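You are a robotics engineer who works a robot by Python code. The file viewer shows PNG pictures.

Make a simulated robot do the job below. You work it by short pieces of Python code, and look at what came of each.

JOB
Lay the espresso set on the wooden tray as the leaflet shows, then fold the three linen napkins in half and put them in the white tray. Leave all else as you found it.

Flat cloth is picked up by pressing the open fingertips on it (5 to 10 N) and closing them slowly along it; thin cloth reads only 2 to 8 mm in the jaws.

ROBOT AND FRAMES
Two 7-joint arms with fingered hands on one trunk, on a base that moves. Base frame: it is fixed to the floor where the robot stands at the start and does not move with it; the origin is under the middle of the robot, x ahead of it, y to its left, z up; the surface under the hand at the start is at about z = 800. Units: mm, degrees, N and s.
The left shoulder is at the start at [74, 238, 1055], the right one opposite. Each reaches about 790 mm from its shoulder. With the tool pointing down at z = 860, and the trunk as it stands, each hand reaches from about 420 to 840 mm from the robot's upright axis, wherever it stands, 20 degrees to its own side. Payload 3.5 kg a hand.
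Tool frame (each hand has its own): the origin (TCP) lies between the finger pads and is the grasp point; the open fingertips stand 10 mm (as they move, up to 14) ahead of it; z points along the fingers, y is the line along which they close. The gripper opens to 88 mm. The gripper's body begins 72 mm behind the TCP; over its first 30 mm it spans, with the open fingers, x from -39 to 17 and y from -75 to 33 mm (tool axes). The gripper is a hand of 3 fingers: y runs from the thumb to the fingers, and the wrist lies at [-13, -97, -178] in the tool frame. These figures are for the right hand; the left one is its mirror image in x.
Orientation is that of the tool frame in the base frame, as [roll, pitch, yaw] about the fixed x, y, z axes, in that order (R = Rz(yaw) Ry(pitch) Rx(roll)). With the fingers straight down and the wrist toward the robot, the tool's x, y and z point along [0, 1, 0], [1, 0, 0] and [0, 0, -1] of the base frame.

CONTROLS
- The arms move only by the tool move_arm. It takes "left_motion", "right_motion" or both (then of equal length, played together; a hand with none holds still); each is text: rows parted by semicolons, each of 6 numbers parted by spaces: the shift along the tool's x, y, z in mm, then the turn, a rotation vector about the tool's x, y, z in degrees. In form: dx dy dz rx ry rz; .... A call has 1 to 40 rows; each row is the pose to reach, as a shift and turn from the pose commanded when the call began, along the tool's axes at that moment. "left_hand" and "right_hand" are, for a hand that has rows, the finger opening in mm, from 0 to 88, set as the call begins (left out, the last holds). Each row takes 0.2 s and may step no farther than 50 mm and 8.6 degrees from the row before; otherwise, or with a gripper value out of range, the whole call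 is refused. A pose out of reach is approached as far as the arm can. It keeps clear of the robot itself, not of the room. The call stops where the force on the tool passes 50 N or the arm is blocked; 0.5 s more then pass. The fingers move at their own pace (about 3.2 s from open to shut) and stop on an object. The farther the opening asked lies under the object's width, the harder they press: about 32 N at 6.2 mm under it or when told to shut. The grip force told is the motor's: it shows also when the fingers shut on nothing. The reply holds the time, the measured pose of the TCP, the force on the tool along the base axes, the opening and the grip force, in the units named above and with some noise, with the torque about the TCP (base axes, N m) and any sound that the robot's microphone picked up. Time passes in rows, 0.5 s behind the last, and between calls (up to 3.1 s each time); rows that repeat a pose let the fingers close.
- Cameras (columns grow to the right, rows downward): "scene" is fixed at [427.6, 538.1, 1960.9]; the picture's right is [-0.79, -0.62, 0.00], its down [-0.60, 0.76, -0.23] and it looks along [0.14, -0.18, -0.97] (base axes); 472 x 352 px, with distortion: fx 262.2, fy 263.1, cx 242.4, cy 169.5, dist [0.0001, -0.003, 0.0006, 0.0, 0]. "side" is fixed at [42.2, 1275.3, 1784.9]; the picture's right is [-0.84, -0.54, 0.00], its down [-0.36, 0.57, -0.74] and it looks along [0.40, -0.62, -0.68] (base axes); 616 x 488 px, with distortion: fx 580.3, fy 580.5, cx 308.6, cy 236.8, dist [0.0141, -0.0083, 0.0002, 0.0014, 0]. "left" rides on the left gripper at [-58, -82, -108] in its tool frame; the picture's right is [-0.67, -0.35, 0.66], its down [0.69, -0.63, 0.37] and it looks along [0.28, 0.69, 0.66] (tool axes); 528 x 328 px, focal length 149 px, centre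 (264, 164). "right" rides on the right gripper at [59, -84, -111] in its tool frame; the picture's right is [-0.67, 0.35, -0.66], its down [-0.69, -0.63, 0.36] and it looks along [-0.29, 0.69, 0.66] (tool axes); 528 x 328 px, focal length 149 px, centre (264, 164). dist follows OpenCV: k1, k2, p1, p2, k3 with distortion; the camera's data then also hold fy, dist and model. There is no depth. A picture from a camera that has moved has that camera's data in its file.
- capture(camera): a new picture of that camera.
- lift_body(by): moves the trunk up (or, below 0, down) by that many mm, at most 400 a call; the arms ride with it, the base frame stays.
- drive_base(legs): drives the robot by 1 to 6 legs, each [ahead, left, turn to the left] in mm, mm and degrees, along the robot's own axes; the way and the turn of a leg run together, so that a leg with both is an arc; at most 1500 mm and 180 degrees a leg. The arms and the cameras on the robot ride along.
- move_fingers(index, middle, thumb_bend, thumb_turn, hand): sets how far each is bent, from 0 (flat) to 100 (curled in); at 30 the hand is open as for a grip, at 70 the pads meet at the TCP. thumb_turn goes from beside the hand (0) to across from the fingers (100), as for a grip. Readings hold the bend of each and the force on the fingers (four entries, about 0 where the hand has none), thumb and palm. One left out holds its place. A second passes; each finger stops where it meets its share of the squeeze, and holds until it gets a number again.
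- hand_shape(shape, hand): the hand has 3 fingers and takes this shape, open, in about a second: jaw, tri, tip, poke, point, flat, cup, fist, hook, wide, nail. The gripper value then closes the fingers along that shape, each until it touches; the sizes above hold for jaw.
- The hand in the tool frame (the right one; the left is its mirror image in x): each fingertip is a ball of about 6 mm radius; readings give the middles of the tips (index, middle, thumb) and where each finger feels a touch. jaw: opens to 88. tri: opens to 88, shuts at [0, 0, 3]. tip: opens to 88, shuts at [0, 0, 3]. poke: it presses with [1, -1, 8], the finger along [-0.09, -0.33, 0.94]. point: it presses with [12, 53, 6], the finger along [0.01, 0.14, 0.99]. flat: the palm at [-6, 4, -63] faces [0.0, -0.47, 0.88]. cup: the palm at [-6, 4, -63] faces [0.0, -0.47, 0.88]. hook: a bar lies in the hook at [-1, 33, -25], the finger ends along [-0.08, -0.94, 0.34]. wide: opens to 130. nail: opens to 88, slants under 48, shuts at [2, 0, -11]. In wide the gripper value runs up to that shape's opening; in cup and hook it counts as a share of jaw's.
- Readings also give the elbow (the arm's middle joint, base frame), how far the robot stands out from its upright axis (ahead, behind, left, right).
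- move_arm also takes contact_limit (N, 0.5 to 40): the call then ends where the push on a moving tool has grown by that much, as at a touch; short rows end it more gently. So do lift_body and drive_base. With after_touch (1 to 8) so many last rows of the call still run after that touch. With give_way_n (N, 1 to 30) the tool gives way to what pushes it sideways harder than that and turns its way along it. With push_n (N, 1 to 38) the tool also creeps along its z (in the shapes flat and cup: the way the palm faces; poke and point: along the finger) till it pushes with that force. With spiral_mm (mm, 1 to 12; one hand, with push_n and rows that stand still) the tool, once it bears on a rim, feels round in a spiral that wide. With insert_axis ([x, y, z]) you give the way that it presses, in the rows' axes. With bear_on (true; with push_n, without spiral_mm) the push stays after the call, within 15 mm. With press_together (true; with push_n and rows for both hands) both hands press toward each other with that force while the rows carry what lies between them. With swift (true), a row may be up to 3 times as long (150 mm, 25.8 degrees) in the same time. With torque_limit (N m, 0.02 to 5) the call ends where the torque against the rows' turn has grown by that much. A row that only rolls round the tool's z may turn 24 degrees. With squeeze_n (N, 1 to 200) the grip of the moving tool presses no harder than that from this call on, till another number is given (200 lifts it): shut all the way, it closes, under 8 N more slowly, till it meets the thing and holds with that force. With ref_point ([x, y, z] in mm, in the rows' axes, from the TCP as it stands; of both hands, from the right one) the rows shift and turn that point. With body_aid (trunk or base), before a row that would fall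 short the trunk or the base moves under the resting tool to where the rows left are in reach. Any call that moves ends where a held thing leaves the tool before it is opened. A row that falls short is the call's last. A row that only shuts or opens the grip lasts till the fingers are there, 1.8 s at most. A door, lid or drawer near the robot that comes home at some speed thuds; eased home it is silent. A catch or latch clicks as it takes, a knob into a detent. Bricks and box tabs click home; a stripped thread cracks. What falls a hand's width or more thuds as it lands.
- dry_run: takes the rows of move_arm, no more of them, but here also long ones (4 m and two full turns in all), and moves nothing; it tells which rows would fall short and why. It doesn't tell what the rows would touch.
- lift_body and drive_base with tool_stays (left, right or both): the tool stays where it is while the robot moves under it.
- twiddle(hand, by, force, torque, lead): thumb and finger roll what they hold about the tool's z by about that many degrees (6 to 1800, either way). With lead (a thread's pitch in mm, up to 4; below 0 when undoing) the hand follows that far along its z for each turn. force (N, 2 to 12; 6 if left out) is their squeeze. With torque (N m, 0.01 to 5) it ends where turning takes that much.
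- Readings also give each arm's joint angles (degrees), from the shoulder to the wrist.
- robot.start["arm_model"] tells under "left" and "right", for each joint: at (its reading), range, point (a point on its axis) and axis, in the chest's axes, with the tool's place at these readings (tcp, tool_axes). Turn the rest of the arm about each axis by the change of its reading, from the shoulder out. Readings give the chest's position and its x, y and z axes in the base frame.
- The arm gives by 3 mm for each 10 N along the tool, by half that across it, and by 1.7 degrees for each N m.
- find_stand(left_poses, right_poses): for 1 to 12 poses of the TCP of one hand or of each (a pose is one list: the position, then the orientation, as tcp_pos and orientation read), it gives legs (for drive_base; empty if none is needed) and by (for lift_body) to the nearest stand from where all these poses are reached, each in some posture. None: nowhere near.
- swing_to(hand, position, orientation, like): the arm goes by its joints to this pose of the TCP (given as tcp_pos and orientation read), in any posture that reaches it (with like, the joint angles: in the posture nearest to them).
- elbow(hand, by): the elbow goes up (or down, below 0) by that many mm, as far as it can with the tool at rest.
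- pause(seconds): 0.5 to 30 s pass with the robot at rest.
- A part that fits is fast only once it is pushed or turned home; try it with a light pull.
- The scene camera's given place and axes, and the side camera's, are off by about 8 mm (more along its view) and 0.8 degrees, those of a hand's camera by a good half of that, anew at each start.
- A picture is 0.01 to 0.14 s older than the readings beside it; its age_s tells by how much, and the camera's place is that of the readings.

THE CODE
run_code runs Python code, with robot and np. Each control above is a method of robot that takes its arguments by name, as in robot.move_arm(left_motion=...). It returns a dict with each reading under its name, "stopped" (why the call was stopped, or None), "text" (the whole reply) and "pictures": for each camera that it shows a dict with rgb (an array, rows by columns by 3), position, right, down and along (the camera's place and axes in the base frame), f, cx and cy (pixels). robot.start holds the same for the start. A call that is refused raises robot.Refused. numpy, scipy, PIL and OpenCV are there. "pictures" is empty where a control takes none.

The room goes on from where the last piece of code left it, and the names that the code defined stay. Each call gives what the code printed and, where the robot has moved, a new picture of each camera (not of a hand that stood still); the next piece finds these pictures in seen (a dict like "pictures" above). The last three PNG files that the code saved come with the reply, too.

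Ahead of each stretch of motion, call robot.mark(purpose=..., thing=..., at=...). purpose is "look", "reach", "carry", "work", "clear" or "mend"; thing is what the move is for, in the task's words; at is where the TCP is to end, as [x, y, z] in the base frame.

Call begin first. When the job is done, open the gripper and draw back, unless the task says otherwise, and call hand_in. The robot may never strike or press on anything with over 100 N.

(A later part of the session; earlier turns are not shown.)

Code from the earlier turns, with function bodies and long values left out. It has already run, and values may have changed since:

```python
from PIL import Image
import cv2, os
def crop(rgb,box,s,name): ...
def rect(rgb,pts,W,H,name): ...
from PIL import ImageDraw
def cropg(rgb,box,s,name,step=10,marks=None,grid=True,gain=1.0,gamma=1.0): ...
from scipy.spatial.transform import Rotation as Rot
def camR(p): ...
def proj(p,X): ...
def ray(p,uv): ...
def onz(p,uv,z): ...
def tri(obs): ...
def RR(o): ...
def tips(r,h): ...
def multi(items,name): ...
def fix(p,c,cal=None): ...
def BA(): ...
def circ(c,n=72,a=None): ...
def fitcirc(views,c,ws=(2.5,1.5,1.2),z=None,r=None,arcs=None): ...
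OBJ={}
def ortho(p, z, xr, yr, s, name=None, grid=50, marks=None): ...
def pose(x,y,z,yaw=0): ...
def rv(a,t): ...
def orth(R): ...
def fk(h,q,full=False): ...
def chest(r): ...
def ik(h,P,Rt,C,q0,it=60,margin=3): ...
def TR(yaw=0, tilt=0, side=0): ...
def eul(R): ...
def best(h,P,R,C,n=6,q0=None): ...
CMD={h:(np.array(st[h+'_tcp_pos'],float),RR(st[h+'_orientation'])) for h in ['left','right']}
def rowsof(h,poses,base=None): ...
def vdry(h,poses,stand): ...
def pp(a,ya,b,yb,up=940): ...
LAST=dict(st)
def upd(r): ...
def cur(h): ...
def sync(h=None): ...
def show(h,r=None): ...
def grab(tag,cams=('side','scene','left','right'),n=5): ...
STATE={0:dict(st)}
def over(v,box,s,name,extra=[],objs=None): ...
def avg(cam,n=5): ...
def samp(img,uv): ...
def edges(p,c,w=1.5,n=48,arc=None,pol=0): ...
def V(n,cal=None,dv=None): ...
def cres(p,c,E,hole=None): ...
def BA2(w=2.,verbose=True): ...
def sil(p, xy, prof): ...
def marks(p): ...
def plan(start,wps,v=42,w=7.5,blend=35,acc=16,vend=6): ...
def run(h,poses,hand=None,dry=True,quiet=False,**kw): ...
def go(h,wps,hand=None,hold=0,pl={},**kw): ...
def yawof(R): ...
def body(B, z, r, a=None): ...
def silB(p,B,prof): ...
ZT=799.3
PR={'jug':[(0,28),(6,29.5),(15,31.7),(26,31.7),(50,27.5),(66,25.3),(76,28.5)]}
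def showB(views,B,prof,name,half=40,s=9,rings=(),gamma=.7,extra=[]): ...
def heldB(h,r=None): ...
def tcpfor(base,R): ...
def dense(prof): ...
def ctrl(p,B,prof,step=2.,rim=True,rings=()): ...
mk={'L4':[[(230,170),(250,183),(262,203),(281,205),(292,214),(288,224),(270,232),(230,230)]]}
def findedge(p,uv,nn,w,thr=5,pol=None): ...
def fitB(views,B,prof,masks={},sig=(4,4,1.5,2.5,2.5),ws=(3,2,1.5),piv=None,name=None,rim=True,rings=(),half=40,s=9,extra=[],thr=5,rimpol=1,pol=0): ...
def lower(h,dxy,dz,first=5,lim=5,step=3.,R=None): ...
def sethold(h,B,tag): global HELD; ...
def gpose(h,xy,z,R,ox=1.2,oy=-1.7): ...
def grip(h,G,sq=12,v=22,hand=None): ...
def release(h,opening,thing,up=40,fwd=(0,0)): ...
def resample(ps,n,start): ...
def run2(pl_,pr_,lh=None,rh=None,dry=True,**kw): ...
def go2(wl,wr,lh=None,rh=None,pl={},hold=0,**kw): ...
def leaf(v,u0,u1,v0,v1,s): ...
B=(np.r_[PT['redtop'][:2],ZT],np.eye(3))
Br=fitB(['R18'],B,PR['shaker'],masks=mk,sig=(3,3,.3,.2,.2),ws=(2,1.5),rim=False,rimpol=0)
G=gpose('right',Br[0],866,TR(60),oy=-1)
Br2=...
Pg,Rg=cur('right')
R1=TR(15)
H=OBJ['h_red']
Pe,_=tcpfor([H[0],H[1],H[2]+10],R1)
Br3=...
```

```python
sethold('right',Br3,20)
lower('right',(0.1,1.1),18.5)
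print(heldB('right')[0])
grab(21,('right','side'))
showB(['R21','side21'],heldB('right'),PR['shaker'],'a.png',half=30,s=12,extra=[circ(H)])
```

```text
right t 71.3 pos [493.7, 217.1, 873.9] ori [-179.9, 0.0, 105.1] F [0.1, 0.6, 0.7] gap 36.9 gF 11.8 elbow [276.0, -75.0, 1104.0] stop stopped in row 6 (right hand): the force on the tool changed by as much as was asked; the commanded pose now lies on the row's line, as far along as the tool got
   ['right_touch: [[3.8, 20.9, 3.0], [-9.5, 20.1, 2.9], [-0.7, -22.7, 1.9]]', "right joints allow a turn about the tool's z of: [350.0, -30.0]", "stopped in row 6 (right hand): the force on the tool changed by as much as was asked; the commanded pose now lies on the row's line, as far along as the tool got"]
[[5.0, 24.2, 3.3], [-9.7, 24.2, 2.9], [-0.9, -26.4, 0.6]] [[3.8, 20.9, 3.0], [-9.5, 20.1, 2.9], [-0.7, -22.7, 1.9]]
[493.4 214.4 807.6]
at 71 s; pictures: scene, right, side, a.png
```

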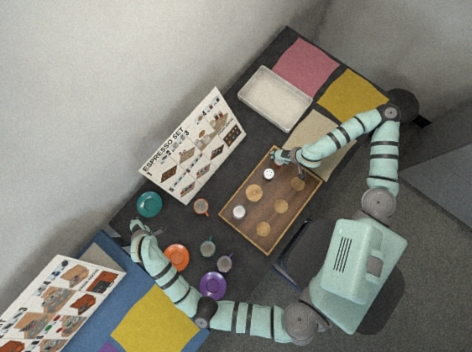

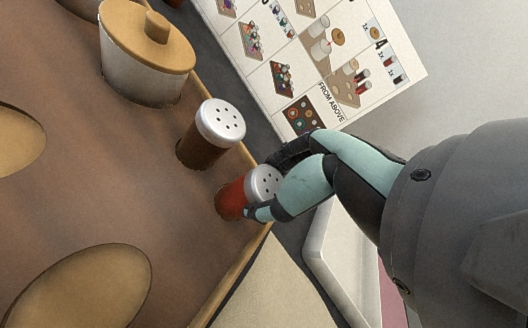

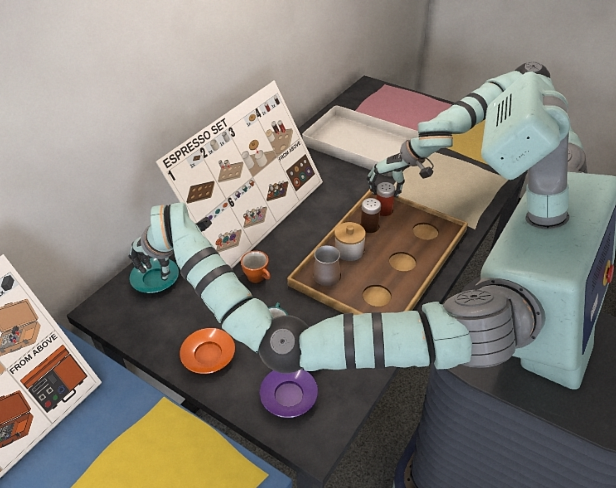

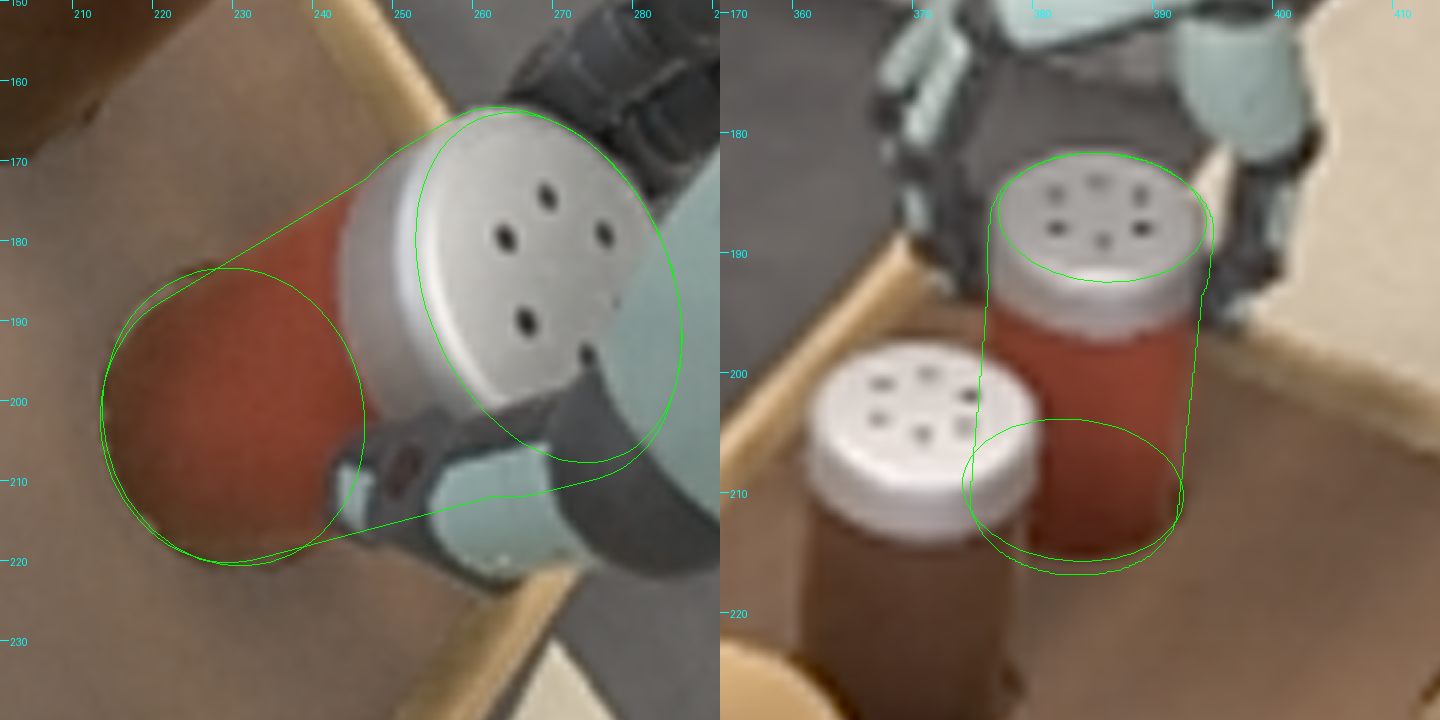

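```python
release('right',66,'red shaker',up=0)
P,R=CMD['right']
robot.mark(purpose='clear',thing='red shaker',at=[480,50,1020])
go('right',[(P+[0,0,60],R),([480,50,1020],TR(5))])
robot.mark(purpose='reach',thing='teal saucer',at=[826,702,812])
r=upd(robot.hand_shape(shape='wide',hand='left')); show('left'); print(LAST['left_fingertips'],LAST['left_bend'])
sync('left')
for yaw in (0,10,20):
  for z in (860,812):
    print(yaw,z,robot.dry_run(left_motion=rowsof('left',[([826,702,z],TR(yaw))]))['text'].split('\n')[0])
grab(22,('left','side','right','scene'))
p=V('side22'); cropg(p['rgb'],(105,195,205,305),9,'a.png',marks=list(proj(p,tips(LAST,'left'))),gamma=.7)
p=V('L22'); cropg(p['rgb'],(180,100,380,280),6,'b.png',marks=list(proj(p,tips(LAST,'left')))+[proj(p,circ(OBJ['s_teal']))],gamma=.7)
```

```text
['left_mean force: [-0.38, 0.02, -0.66]', 'right_mean force: [-0.2, 0.96, 1.01]', "right joints allow a turn about the tool's z of: [350.0, -30.0]"]
right t 75.0 pos [480.0, 49.4, 1019.4] ori [179.9, -0.2, 95.1] F [-0.5, 1.3, -1.0] gap 67.7 gF 0.0 elbow [125.0, -101.0, 1165.0] stop None
   ["right joints allow a turn about the tool's z of: [340.0, 0.0]"]
left t 75.9 pos [741.3, 758.6, 930.1] ori [-179.8, -0.1, 89.6] F [0.1, 0.3, -1.3] gap 126.8 gF 0.1 elbow [372.0, 818.0, 1022.0] stop None
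[[-5.3, 70.1, -10.8], [10.4, 67.2, -8.3], [-0.1, -69.6, -11.3]] [14.0, 18.0, 0.0, 100.0]
0 860 left hand would fall short: row 1 (row 1: the arm is stretched; short by 29.0 mm and 0.0 degrees; the last pose is in reach with the trunk moved by -50.0 mm; with body_aid the robot looks for a place from which the rows are in reach)
0 812 left hand would fall short: row 1 (row 1: the arm is stretched; short by 38.0 mm and 0.0 degrees; the last pose is in reach with the trunk moved by -50.0 mm; with body_aid the robot looks for a place from which the rows are in reach)
10 860 left hand would fall short: row 1 (row 1: the arm is stretched; short by 25.0 mm and 2.0 degrees; the last pose is in reach with the trunk moved by -50.0 mm; with body_aid the robot looks for a place from which the rows are in reach)
10 812 left hand would fall short: row 1 (row 1: the arm is stretched; short by 35.0 mm and 2.0 degrees; the last pose is in reach with the trunk moved by -50.0 mm; with body_aid the robot looks for a place from which the rows are in reach)
20 860 left hand would fall short: row 1 (row 1: the arm is stretched; short by 25.0 mm and 4.0 degrees; the last pose is in reach with the trunk moved by -50.0 mm; with body_aid the robot looks for a place from which the rows are in reach)
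20 812 left hand would fall short: row 1 (row 1: the arm is stretched; short by 34.0 mm and 4.0 degrees; the last pose is in reach with the trunk moved by -50.0 mm; with body_aid the robot looks for a place from which the rows are in reach)
at 76 s; pictures: scene, right, left, side, a.png, b.png
```

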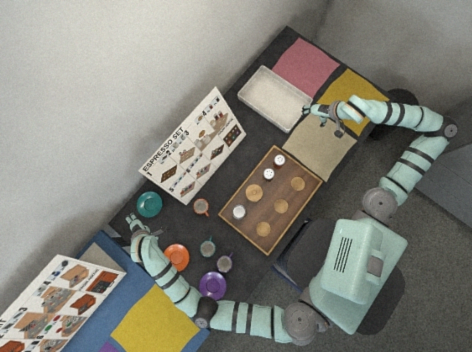

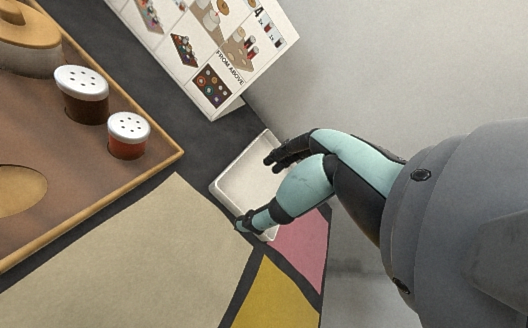

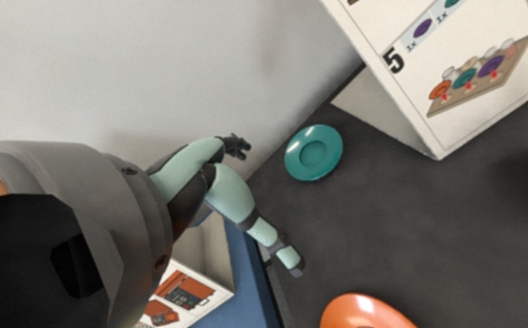

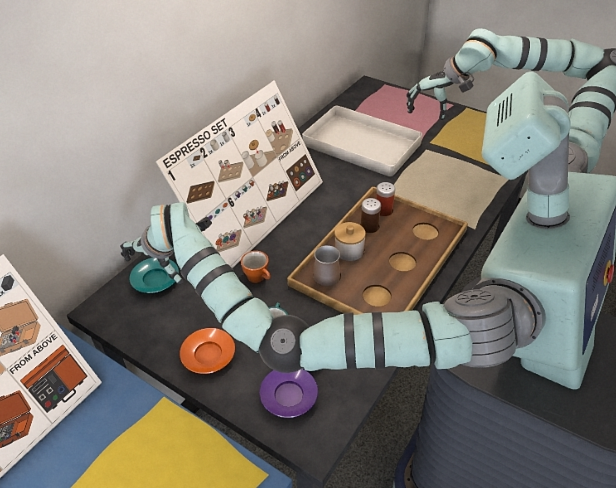

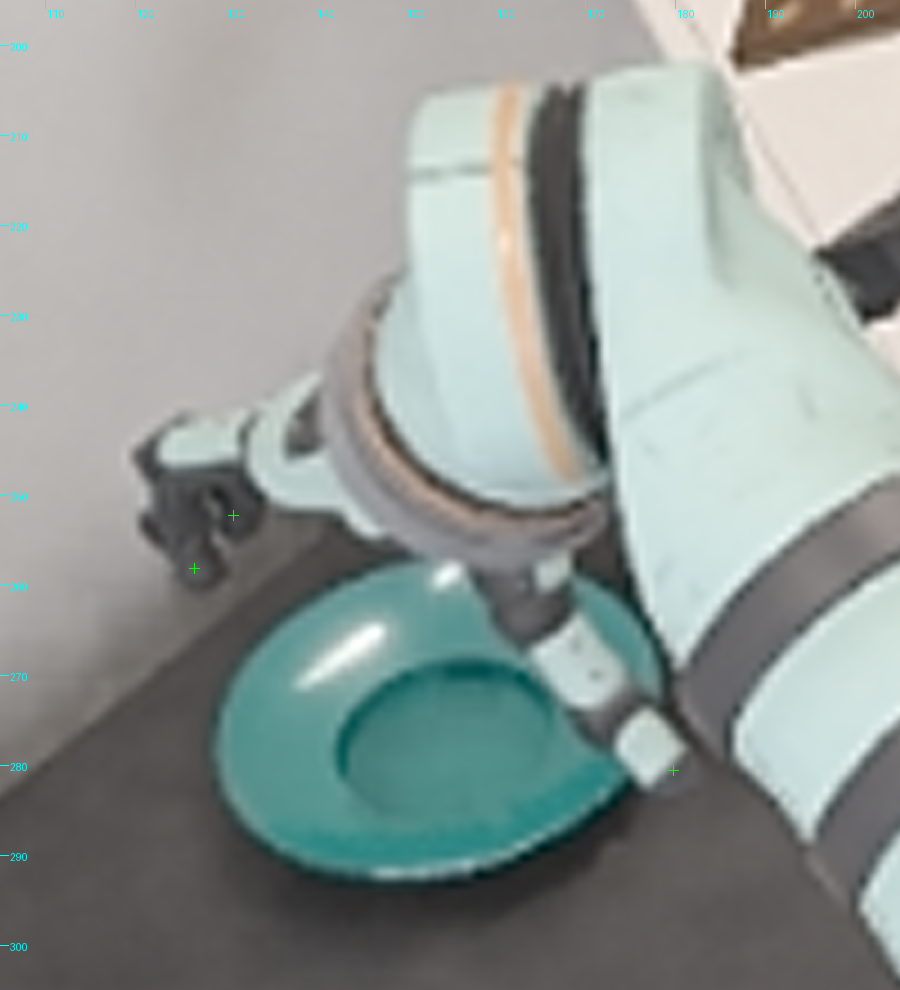

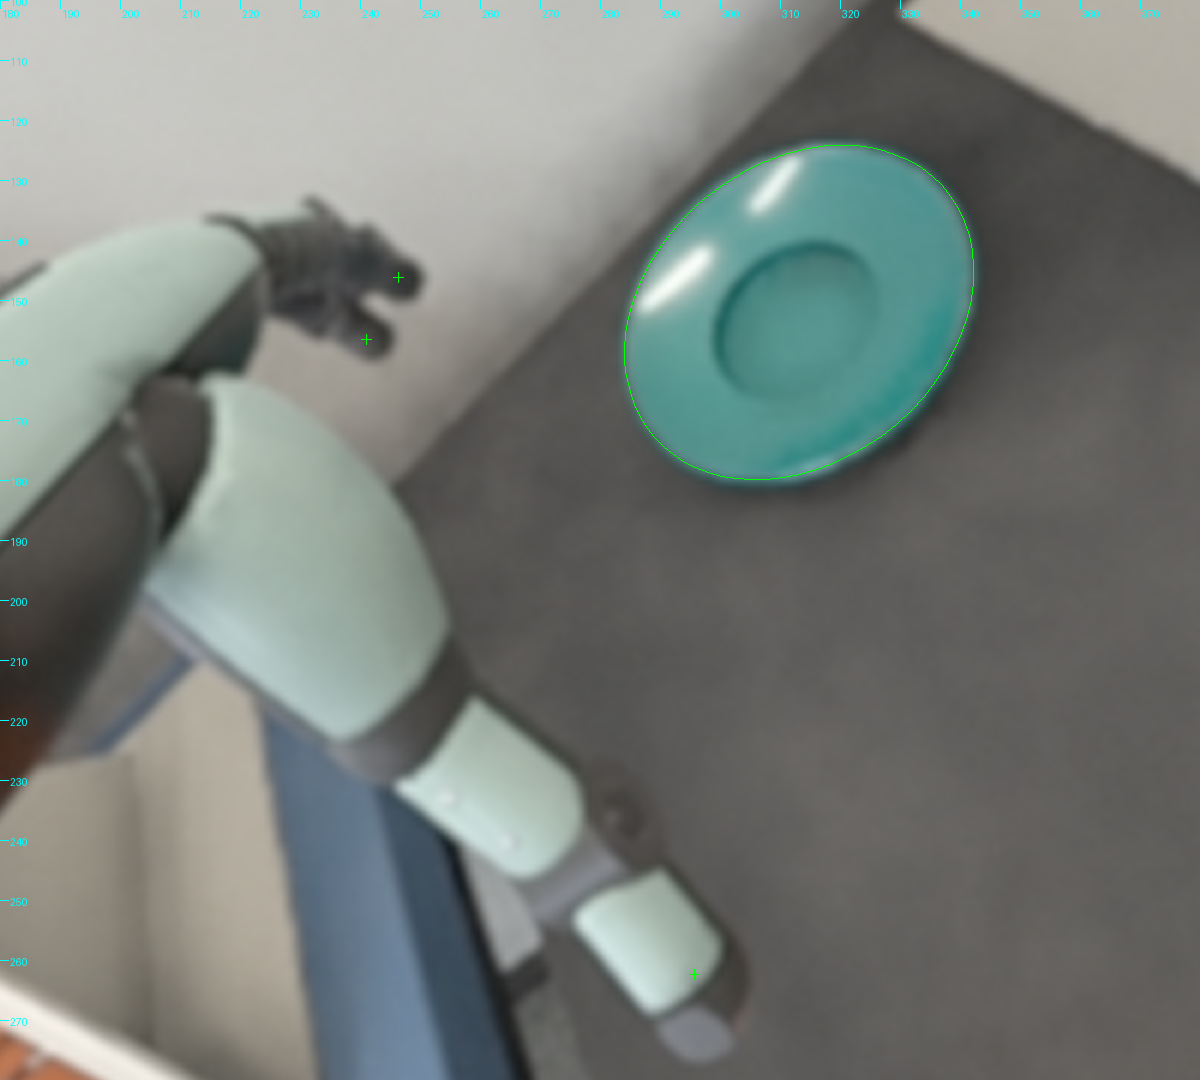

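```python
r=upd(robot.lift_body(by=-60)); print(r['text']); sync()
for yaw in (0,10):
  for z in (850,812):
    print(yaw,z,robot.dry_run(left_motion=rowsof('left',[([826,702,z],TR(yaw))]))['text'].split('\n')[0])
```

```text
clock: 77.2
left_tcp_pos: [740.2, 759.2, 872.3]
left_orientation: [-179.8, -0.2, 89.7]
left_force: [0.2, 0.2, -1.0]
left_torque: [-0.04, -0.06, 0.11]
left_finger_gap: 129.4
left_finger_force: 0.0
left_shape: wide
left_bend: [13.0, 15.0, 0.0, 100.0]
left_finger forces: [0.1, 0.0, 0.0, 0.0, 0.0, 0.1]
left_fingertips: [[-5.3, 69.9, -12.6], [9.8, 71.2, -11.6], [0.2, -71.1, -13.0]]
left_joint angles: [80.5, 58.0, -23.6, 72.4, 84.4, -98.2, 48.0]
left_elbow: [387.0, 838.0, 935.0]
right_tcp_pos: [479.2, 50.6, 961.4]
right_orientation: [179.8, 0.0, 95.0]
right_force: [-0.2, 0.7, -1.0]
right_torque: [-0.08, -0.06, -0.08]
right_finger_gap: 67.7
right_finger_force: 0.1
right_shape: jaw
right_bend: [40.0, 40.0, 39.0, 99.0]
right_finger forces: [0.1, 0.0, 0.0, 0.0, 0.0, 0.0]
right_fingertips: [[4.3, 39.1, 4.4], [-9.2, 38.7, 2.8], [0.0, -40.1, 3.3]]
right_joint angles: [68.8, 134.5, -36.8, 125.9, -82.2, 58.3, -171.4]
right_elbow: [107.0, -63.0, 1149.0]
trunk travel left (down, up): [-80.0, 375.0]
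robot x, y, heading: [14.5, 415.8, 0.4]
stands out: [810.0, 240.0, 490.0, 560.0]
chest position: [95.7, 417.0, 984.5]
chest axes: [[0.9317, 0.0064, -0.363], [-0.0068, 1.0, 0.0001], [0.363, 0.0024, 0.9318]]
0 850 every row is in reach
0 812 every row is in reach
10 850 every row is in reach
10 812 every row is in reach
at 77 s; pictures: scene, right, left, side
```

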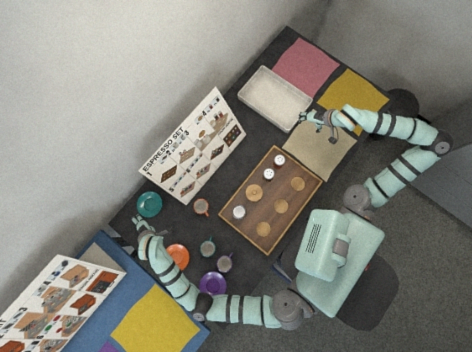

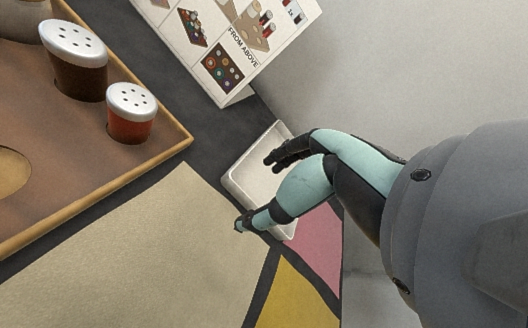

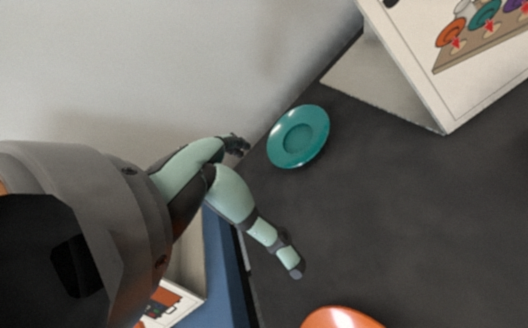

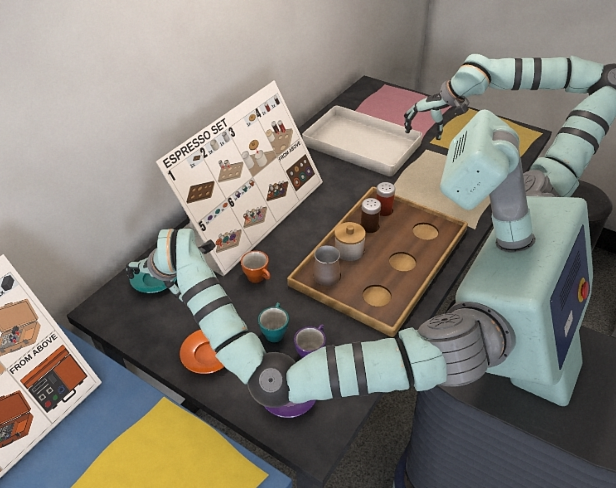

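```python
grab(23,('left',))
c,q=fitcirc([V('L23'),V('L22'),V('L2')],OBJ['s_teal'],ws=(2,1.5)); print(c,q)
G=gpose('left',OBJ['s_teal'],811,TR(-12),ox=1.2,oy=0)
go('left',[(G[0]+[0,0,48],G[1]),G],pl=dict(v=26,blend=22))
grab(24,('left','side'))
p=V('L24'); cropg(p['rgb'],(190,100,380,290),6,'b.png',marks=list(proj(p,tips(LAST,'left')))+[proj(p,circ(OBJ['s_teal']))],gamma=.7)
print(tips(LAST,'left')-np.r_[OBJ['s_teal'][:2],0])
```

```text
[826.7 702.4 820.3  55.9] 0.19
left t 79.2 pos [827.9, 700.2, 809.8] ori [180.0, -0.1, 77.9] F [-0.2, 0.8, -0.3] gap 129.4 gF 0.1 elbow [446.0, 723.0, 960.0] stop None
   ['left_touch: [-, -, [0.4, -56.2, -15.9]]', "left joints allow a turn about the tool's z of: [0.0, -50.0]"]
[[ 69.4 -22.  822.4]
 [ 73.8  -7.5 821.4]
 [-67.3  13.  822.8]]
at 79 s; pictures: scene, left, side, b.png
```

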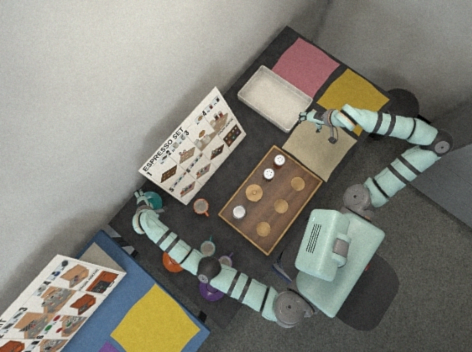

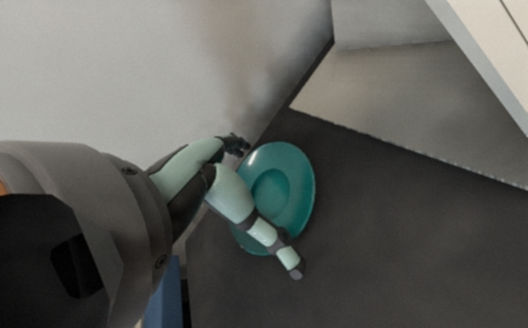

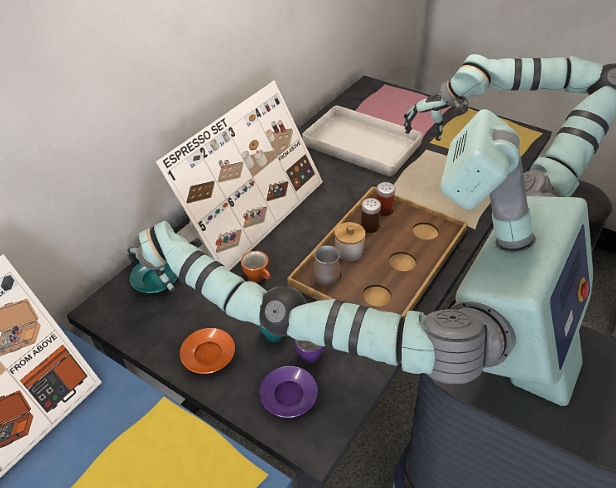

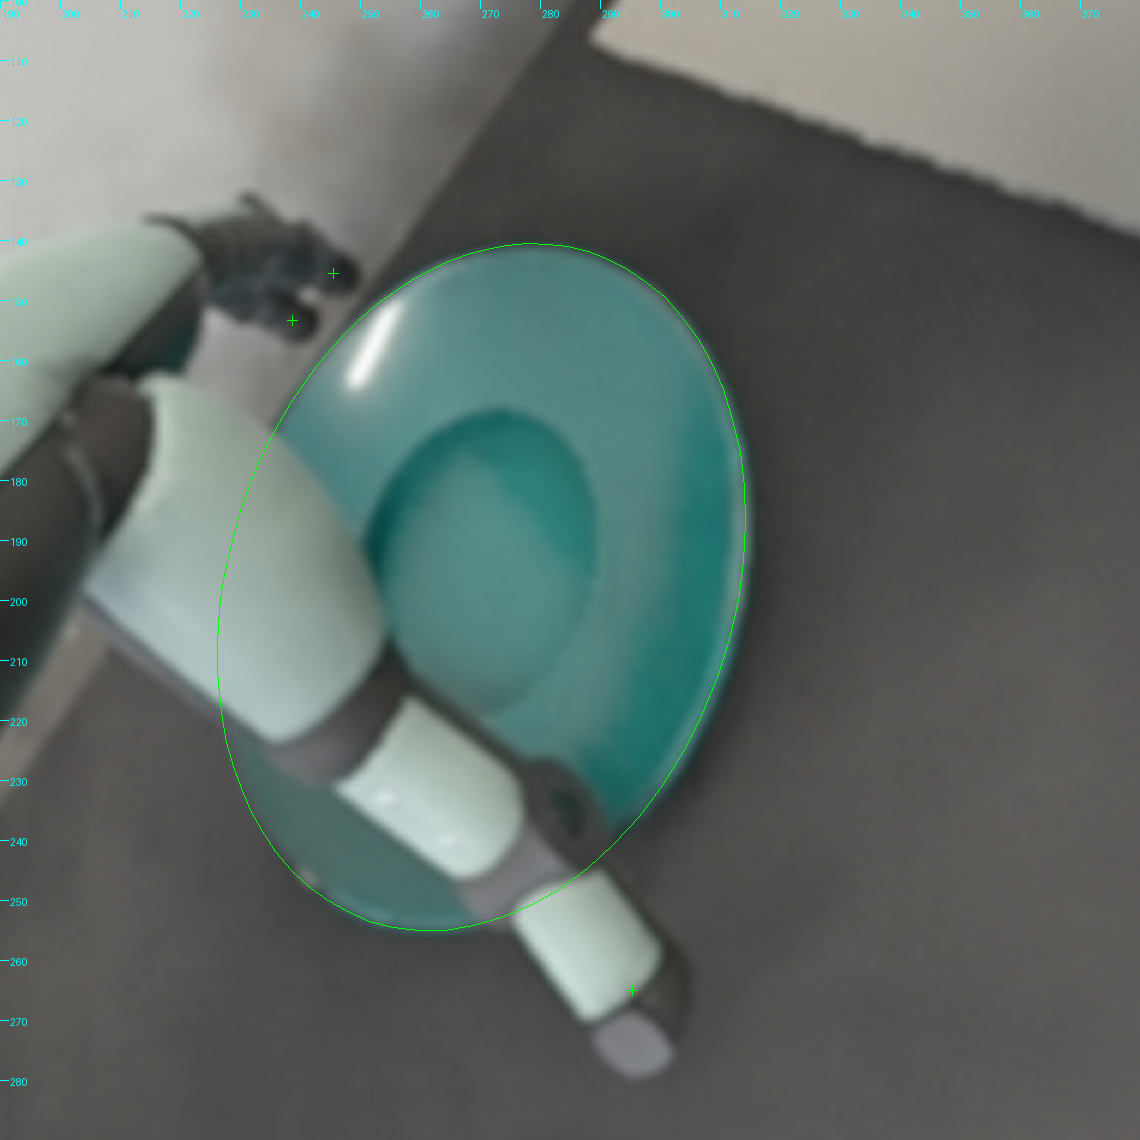

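```python
def spose(c,yaw,z=812,hoff=8.3):
    d=TR(yaw); return np.r_[c[:2],z]-d[:,1]*hoff-d[:,0]*1.5,TR(yaw,-6)
sync('left')
cs=np.array([826.0,702.3])
G=spose(cs,-12)
go('left',[G],pl=dict(v=10,w=3))
print(tips(LAST,'left')-np.r_[cs,0])
```

```text
left t 80.3 pos [819.3, 701.7, 811.0] ori [-175.5, 0.0, 77.8] F [-0.4, 0.7, -1.8] gap 129.4 gF 0.0 elbow [455.0, 677.0, 1012.0] stop None
   ["left joints allow a turn about the tool's z of: [0.0, 0.0]"]
[[ 61.3 -20.7 818.1]
 [ 65.6  -6.2 817. ]
 [-74.9  14.4 829.5]]
at 80 s; pictures: scene, left, side
```

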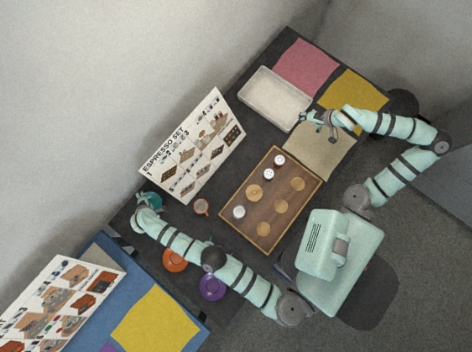

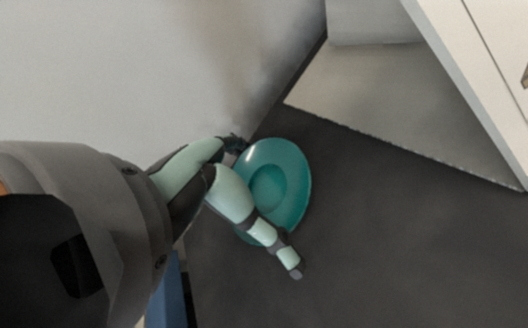

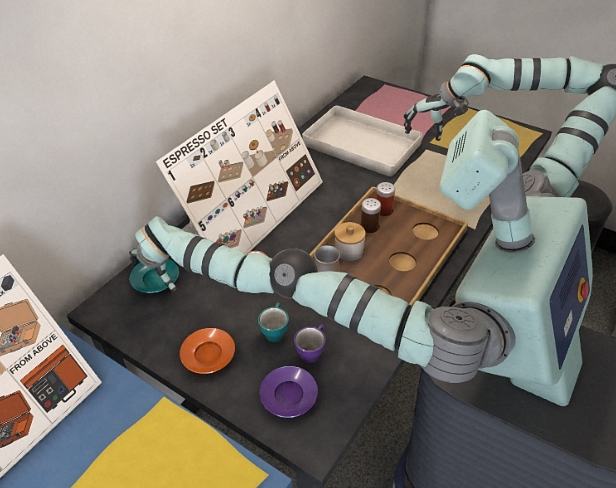

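```python
r=upd(robot.move_fingers(index=32,middle=32,thumb_bend=45,hand='left')); show('left'); print(LAST['left_fingertips'],LAST['left_bend'],LAST['left_finger forces'],r.get('left_touch'))
print(tips(LAST,'left')-np.r_[cs,0])
grab(25,('left','side'))
PR['saucer']=[(0,28),(6,29),(19.5,54),(21.5,55.3)]
def fitrim(views,B,masks={},name=None,sig=(4,4,2,4,4),extra=[],ws=(4,2,1.5)):
    return fitB(views,B,PR['saucer'],masks=masks,sig=sig,rim=False,rimpol=0,piv=21,name=name,half=50,s=8,extra=extra,ws=ws)
mk['L25']=[[(200,125),(255,130),(258,160),(248,175),(262,205),(295,225),(305,250),(285,275),(240,240),(200,220)]]
Bs=fitrim(['L25','side25'],(np.r_[cs,ZT+.5],np.eye(3)),mk,'a.png')
```

```text
left t 81.6 pos [819.2, 701.5, 811.8] ori [-175.6, -0.1, 77.9] F [-0.8, 0.6, -0.2] gap 105.9 gF 6.9 elbow [455.0, 677.0, 1012.0] stop None
[[-6.6, 65.9, -7.1], [9.1, 61.3, -1.2], [12.5, -54.4, -2.1]] [17.0, 23.0, 6.0, 100.0] [2.3, 4.8, 0.1, 0.1, 6.7, 0.0] [[-7.5, 55.8, -17.4], [7.7, 59.7, -13.9], [10.6, -46.7, -8.1]]
[[ 56.6 -21.1 813.8]
 [ 55.   -4.7 808.3]
 [-57.1  22.7 818.1]]
fit [-0.19, 2.22, 0.61, 0.37, 0.03] base [825.8 704.7 800.4] axis [0.001, -0.006, 1.0] med 0.09 n 115
at 82 s; pictures: scene, left, side, a.png
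```

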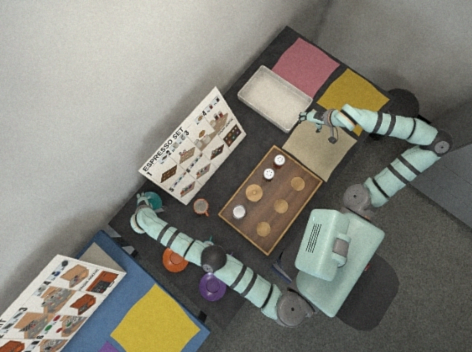

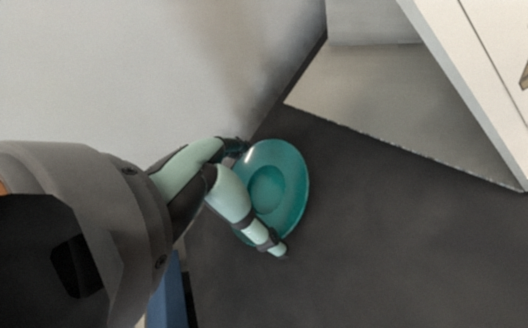

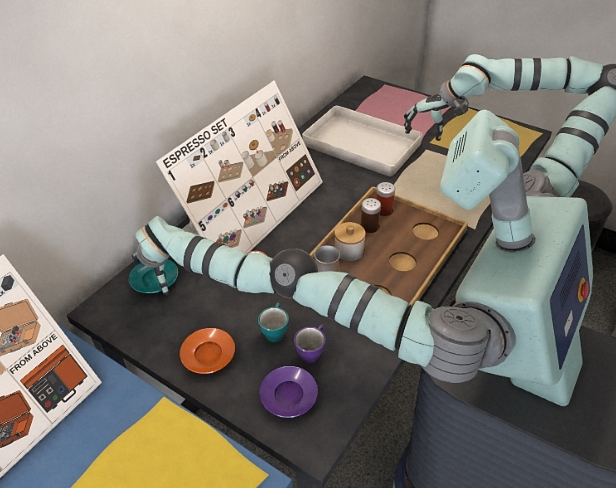

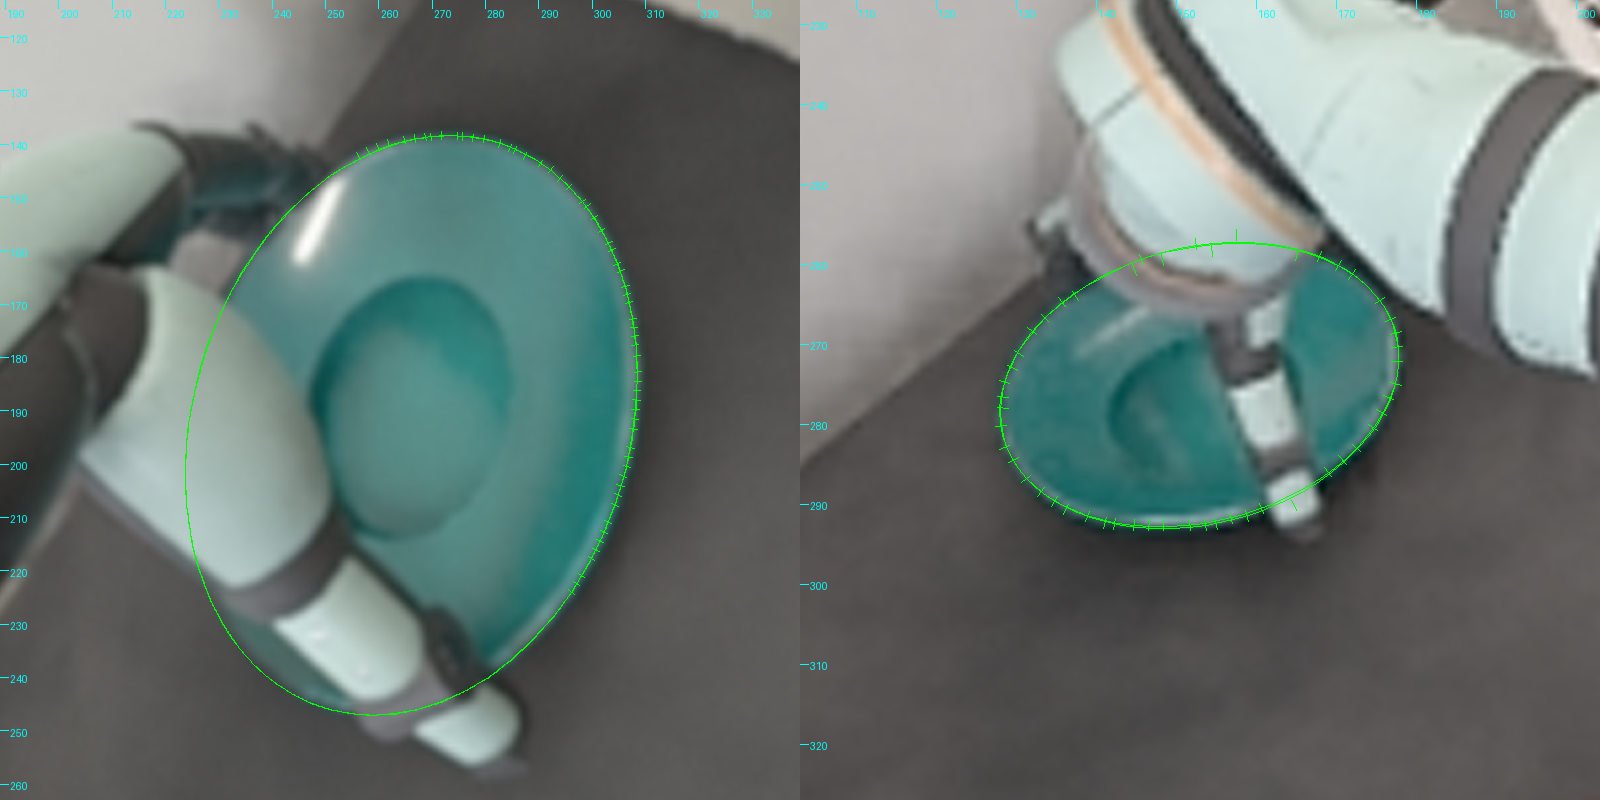

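```python
sethold('left',Bs,25); sync('left'); Pg,Rg=CMD['left']
robot.mark(purpose='carry',thing='teal saucer',at=[366,361,819])
go('left',[(Pg+[-8,0,30],Rg),([690,745,865],Rg)],pl=dict(v=28,acc=9,blend=20))
print(LAST['left_fingertips'],LAST['left_finger forces'],LAST.get('left_touch'))
grab(26,('left','side')); mk['L26']=mk['L25']
Bs2=fitrim(['L26','side26'],heldB('left'),mk,'a.png')
```

```text
left t 82.8 pos [775.5, 714.5, 846.6] ori [-175.7, -0.2, 78.0] F [0.8, -1.3, -0.4] gap 92.1 gF 0.2 elbow [424.0, 778.0, 937.0] stop stopped in row 4 (left hand): the held thing left the tool; the commanded pose is now the measured one
   ['left_touch: [-, [5.8, 50.6, -12.4], -]', "left joints allow a turn about the tool's z of: [30.0, -80.0]", 'stopped in row 4 (left hand): the held thing left the tool; the commanded pose is now the measured one']
[[-5.9, 64.0, -4.3], [8.9, 50.5, 1.0], [9.7, -43.7, 1.3]] [0.0, 0.8, 0.1, 0.1, 0.0, 0.0] [None, [5.8, 50.6, -12.4], None]
fit [1.3, -1.64, -2.23, 0.96, 10.52] base [779.6 716.4 833.4] axis [0.181, -0.024, 0.983] med 0.48 n 75
at 83 s; pictures: scene, left, side, a.png
```

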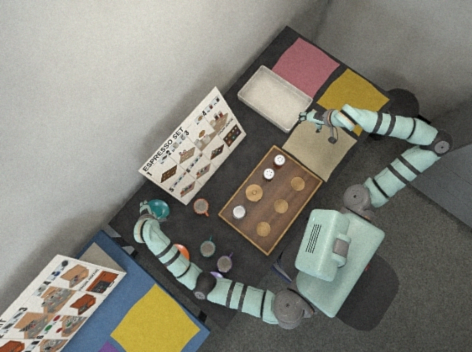

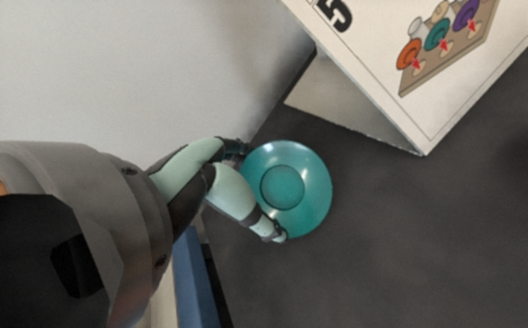

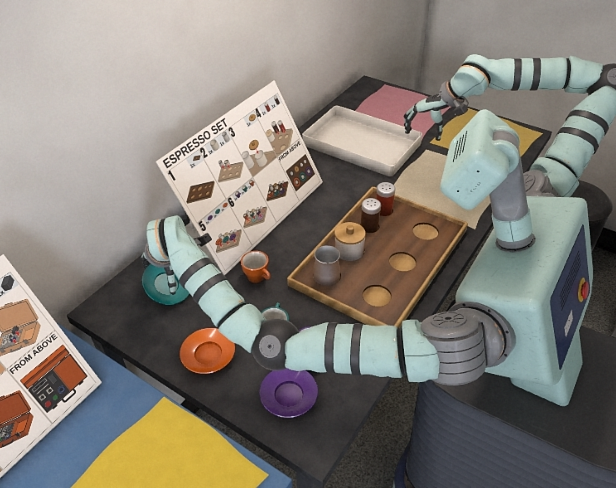

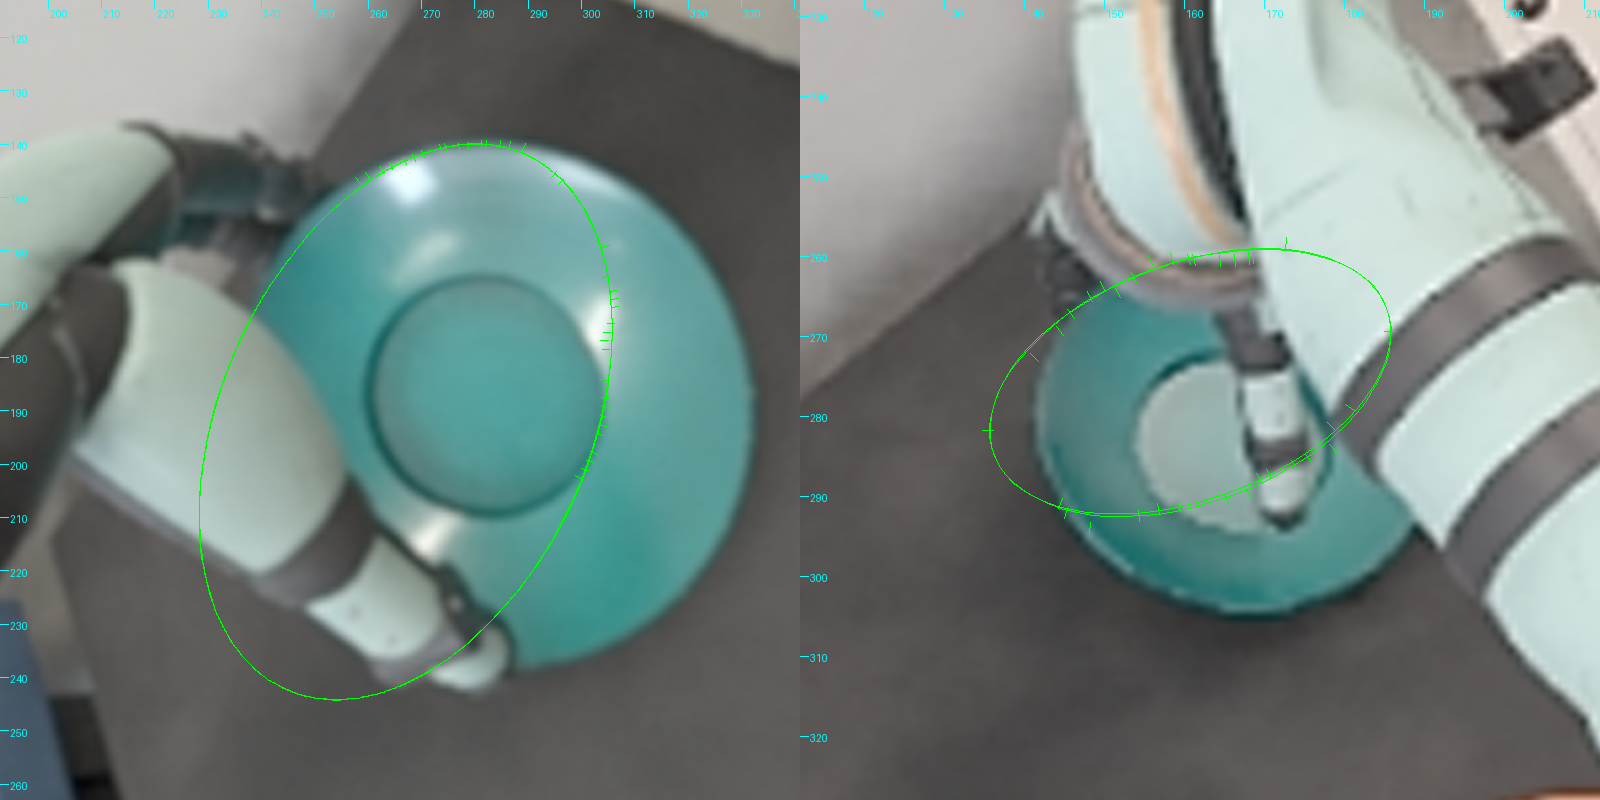

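```python
Rt=Rot.from_rotvec(-np.radians(28)*TR(-12)[:,0]).as_matrix()
print(Rt[:,2])
B0=(np.array([790,712,812.]),Rt)
Bs2=fitB(['L26','side26'],B0,PR['saucer'],masks=mk,sig=(20,20,20,20,20),rim=False,rimpol=0,piv=21,ws=(12,8,5,3,2,1.5),name='a.png',half=50,s=8)
def handside(v,tag,h,s=4.5,x0=0):
    r=STATE[tag]; P,R=np.array(r[h+'_tcp_pos']),RR(r[h+'_orientation']); p=V(v)
    Y,Z=np.meshgrid(np.arange(-90,90,1/s),np.arange(-75,20,1/s))
    X=P+np.c_[np.full(Y.size,x0),Y.ravel(),Z.ravel()]@R.T
    uv=proj(p,X).reshape(*Y.shape,2).astype(np.float32)
    o=np.clip(cv2.remap(p['rgb'].astype(np.float32),uv[...,0],uv[...,1],cv2.INTER_CUBIC),0,255); im=Image.fromarray((255*(o/255)**.6).astype(np.uint8)); d=ImageDraw.Draw(im)
    for t in r[h+'_fingertips']:
        u,w=(t[1]+90)*s,(t[2]+75)*s; d.ellipse([u-6*s,w-6*s,u+6*s,w+6*s],outline=(0,255,0))
    for y in range(-80,90,20):
        for z in range(-60,20,20): d.point([((y+90)*s+i,(z+75)*s+j) for i in(0,1) for j in(0,1)],fill=(255,0,0))
    d.text((5,5),v+' '+str(r[h+'_bend']),fill=(255,255,0)); return np.array(im)
ims=[handside(*a) for a in [('side0',0,'right'),('side1',1,'right'),('side14',14,'right'),('side16',16,'right'),('side22',22,'left'),('side25',25,'left')]]
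Image.fromarray(np.concatenate([np.concatenate(ims[i:i+2],1) for i in (0,2,4)],0)).save('b.png')
ims=[handside(*a) for a in [('R1',1,'right'),('R22',22,'right'),('L14',14,'left'),('L22',22,'left')]]+[handside('L25',25,'left',x0=11),handside('L26',26,'left',x0=9)]
Image.fromarray(np.concatenate([np.concatenate(ims[i:i+2],1) for i in (0,2,4)],0)).save('c.png')
```

```text
[-0.5  0.1  0.9]
fit [-1.65, -5.63, -0.91, 9.62, 0.85] base [788.1 709.5 810.9] axis [-0.446, -0.052, 0.893] med 0.12 n 136
at 83 s; pictures: a.png, b.png, c.png
```

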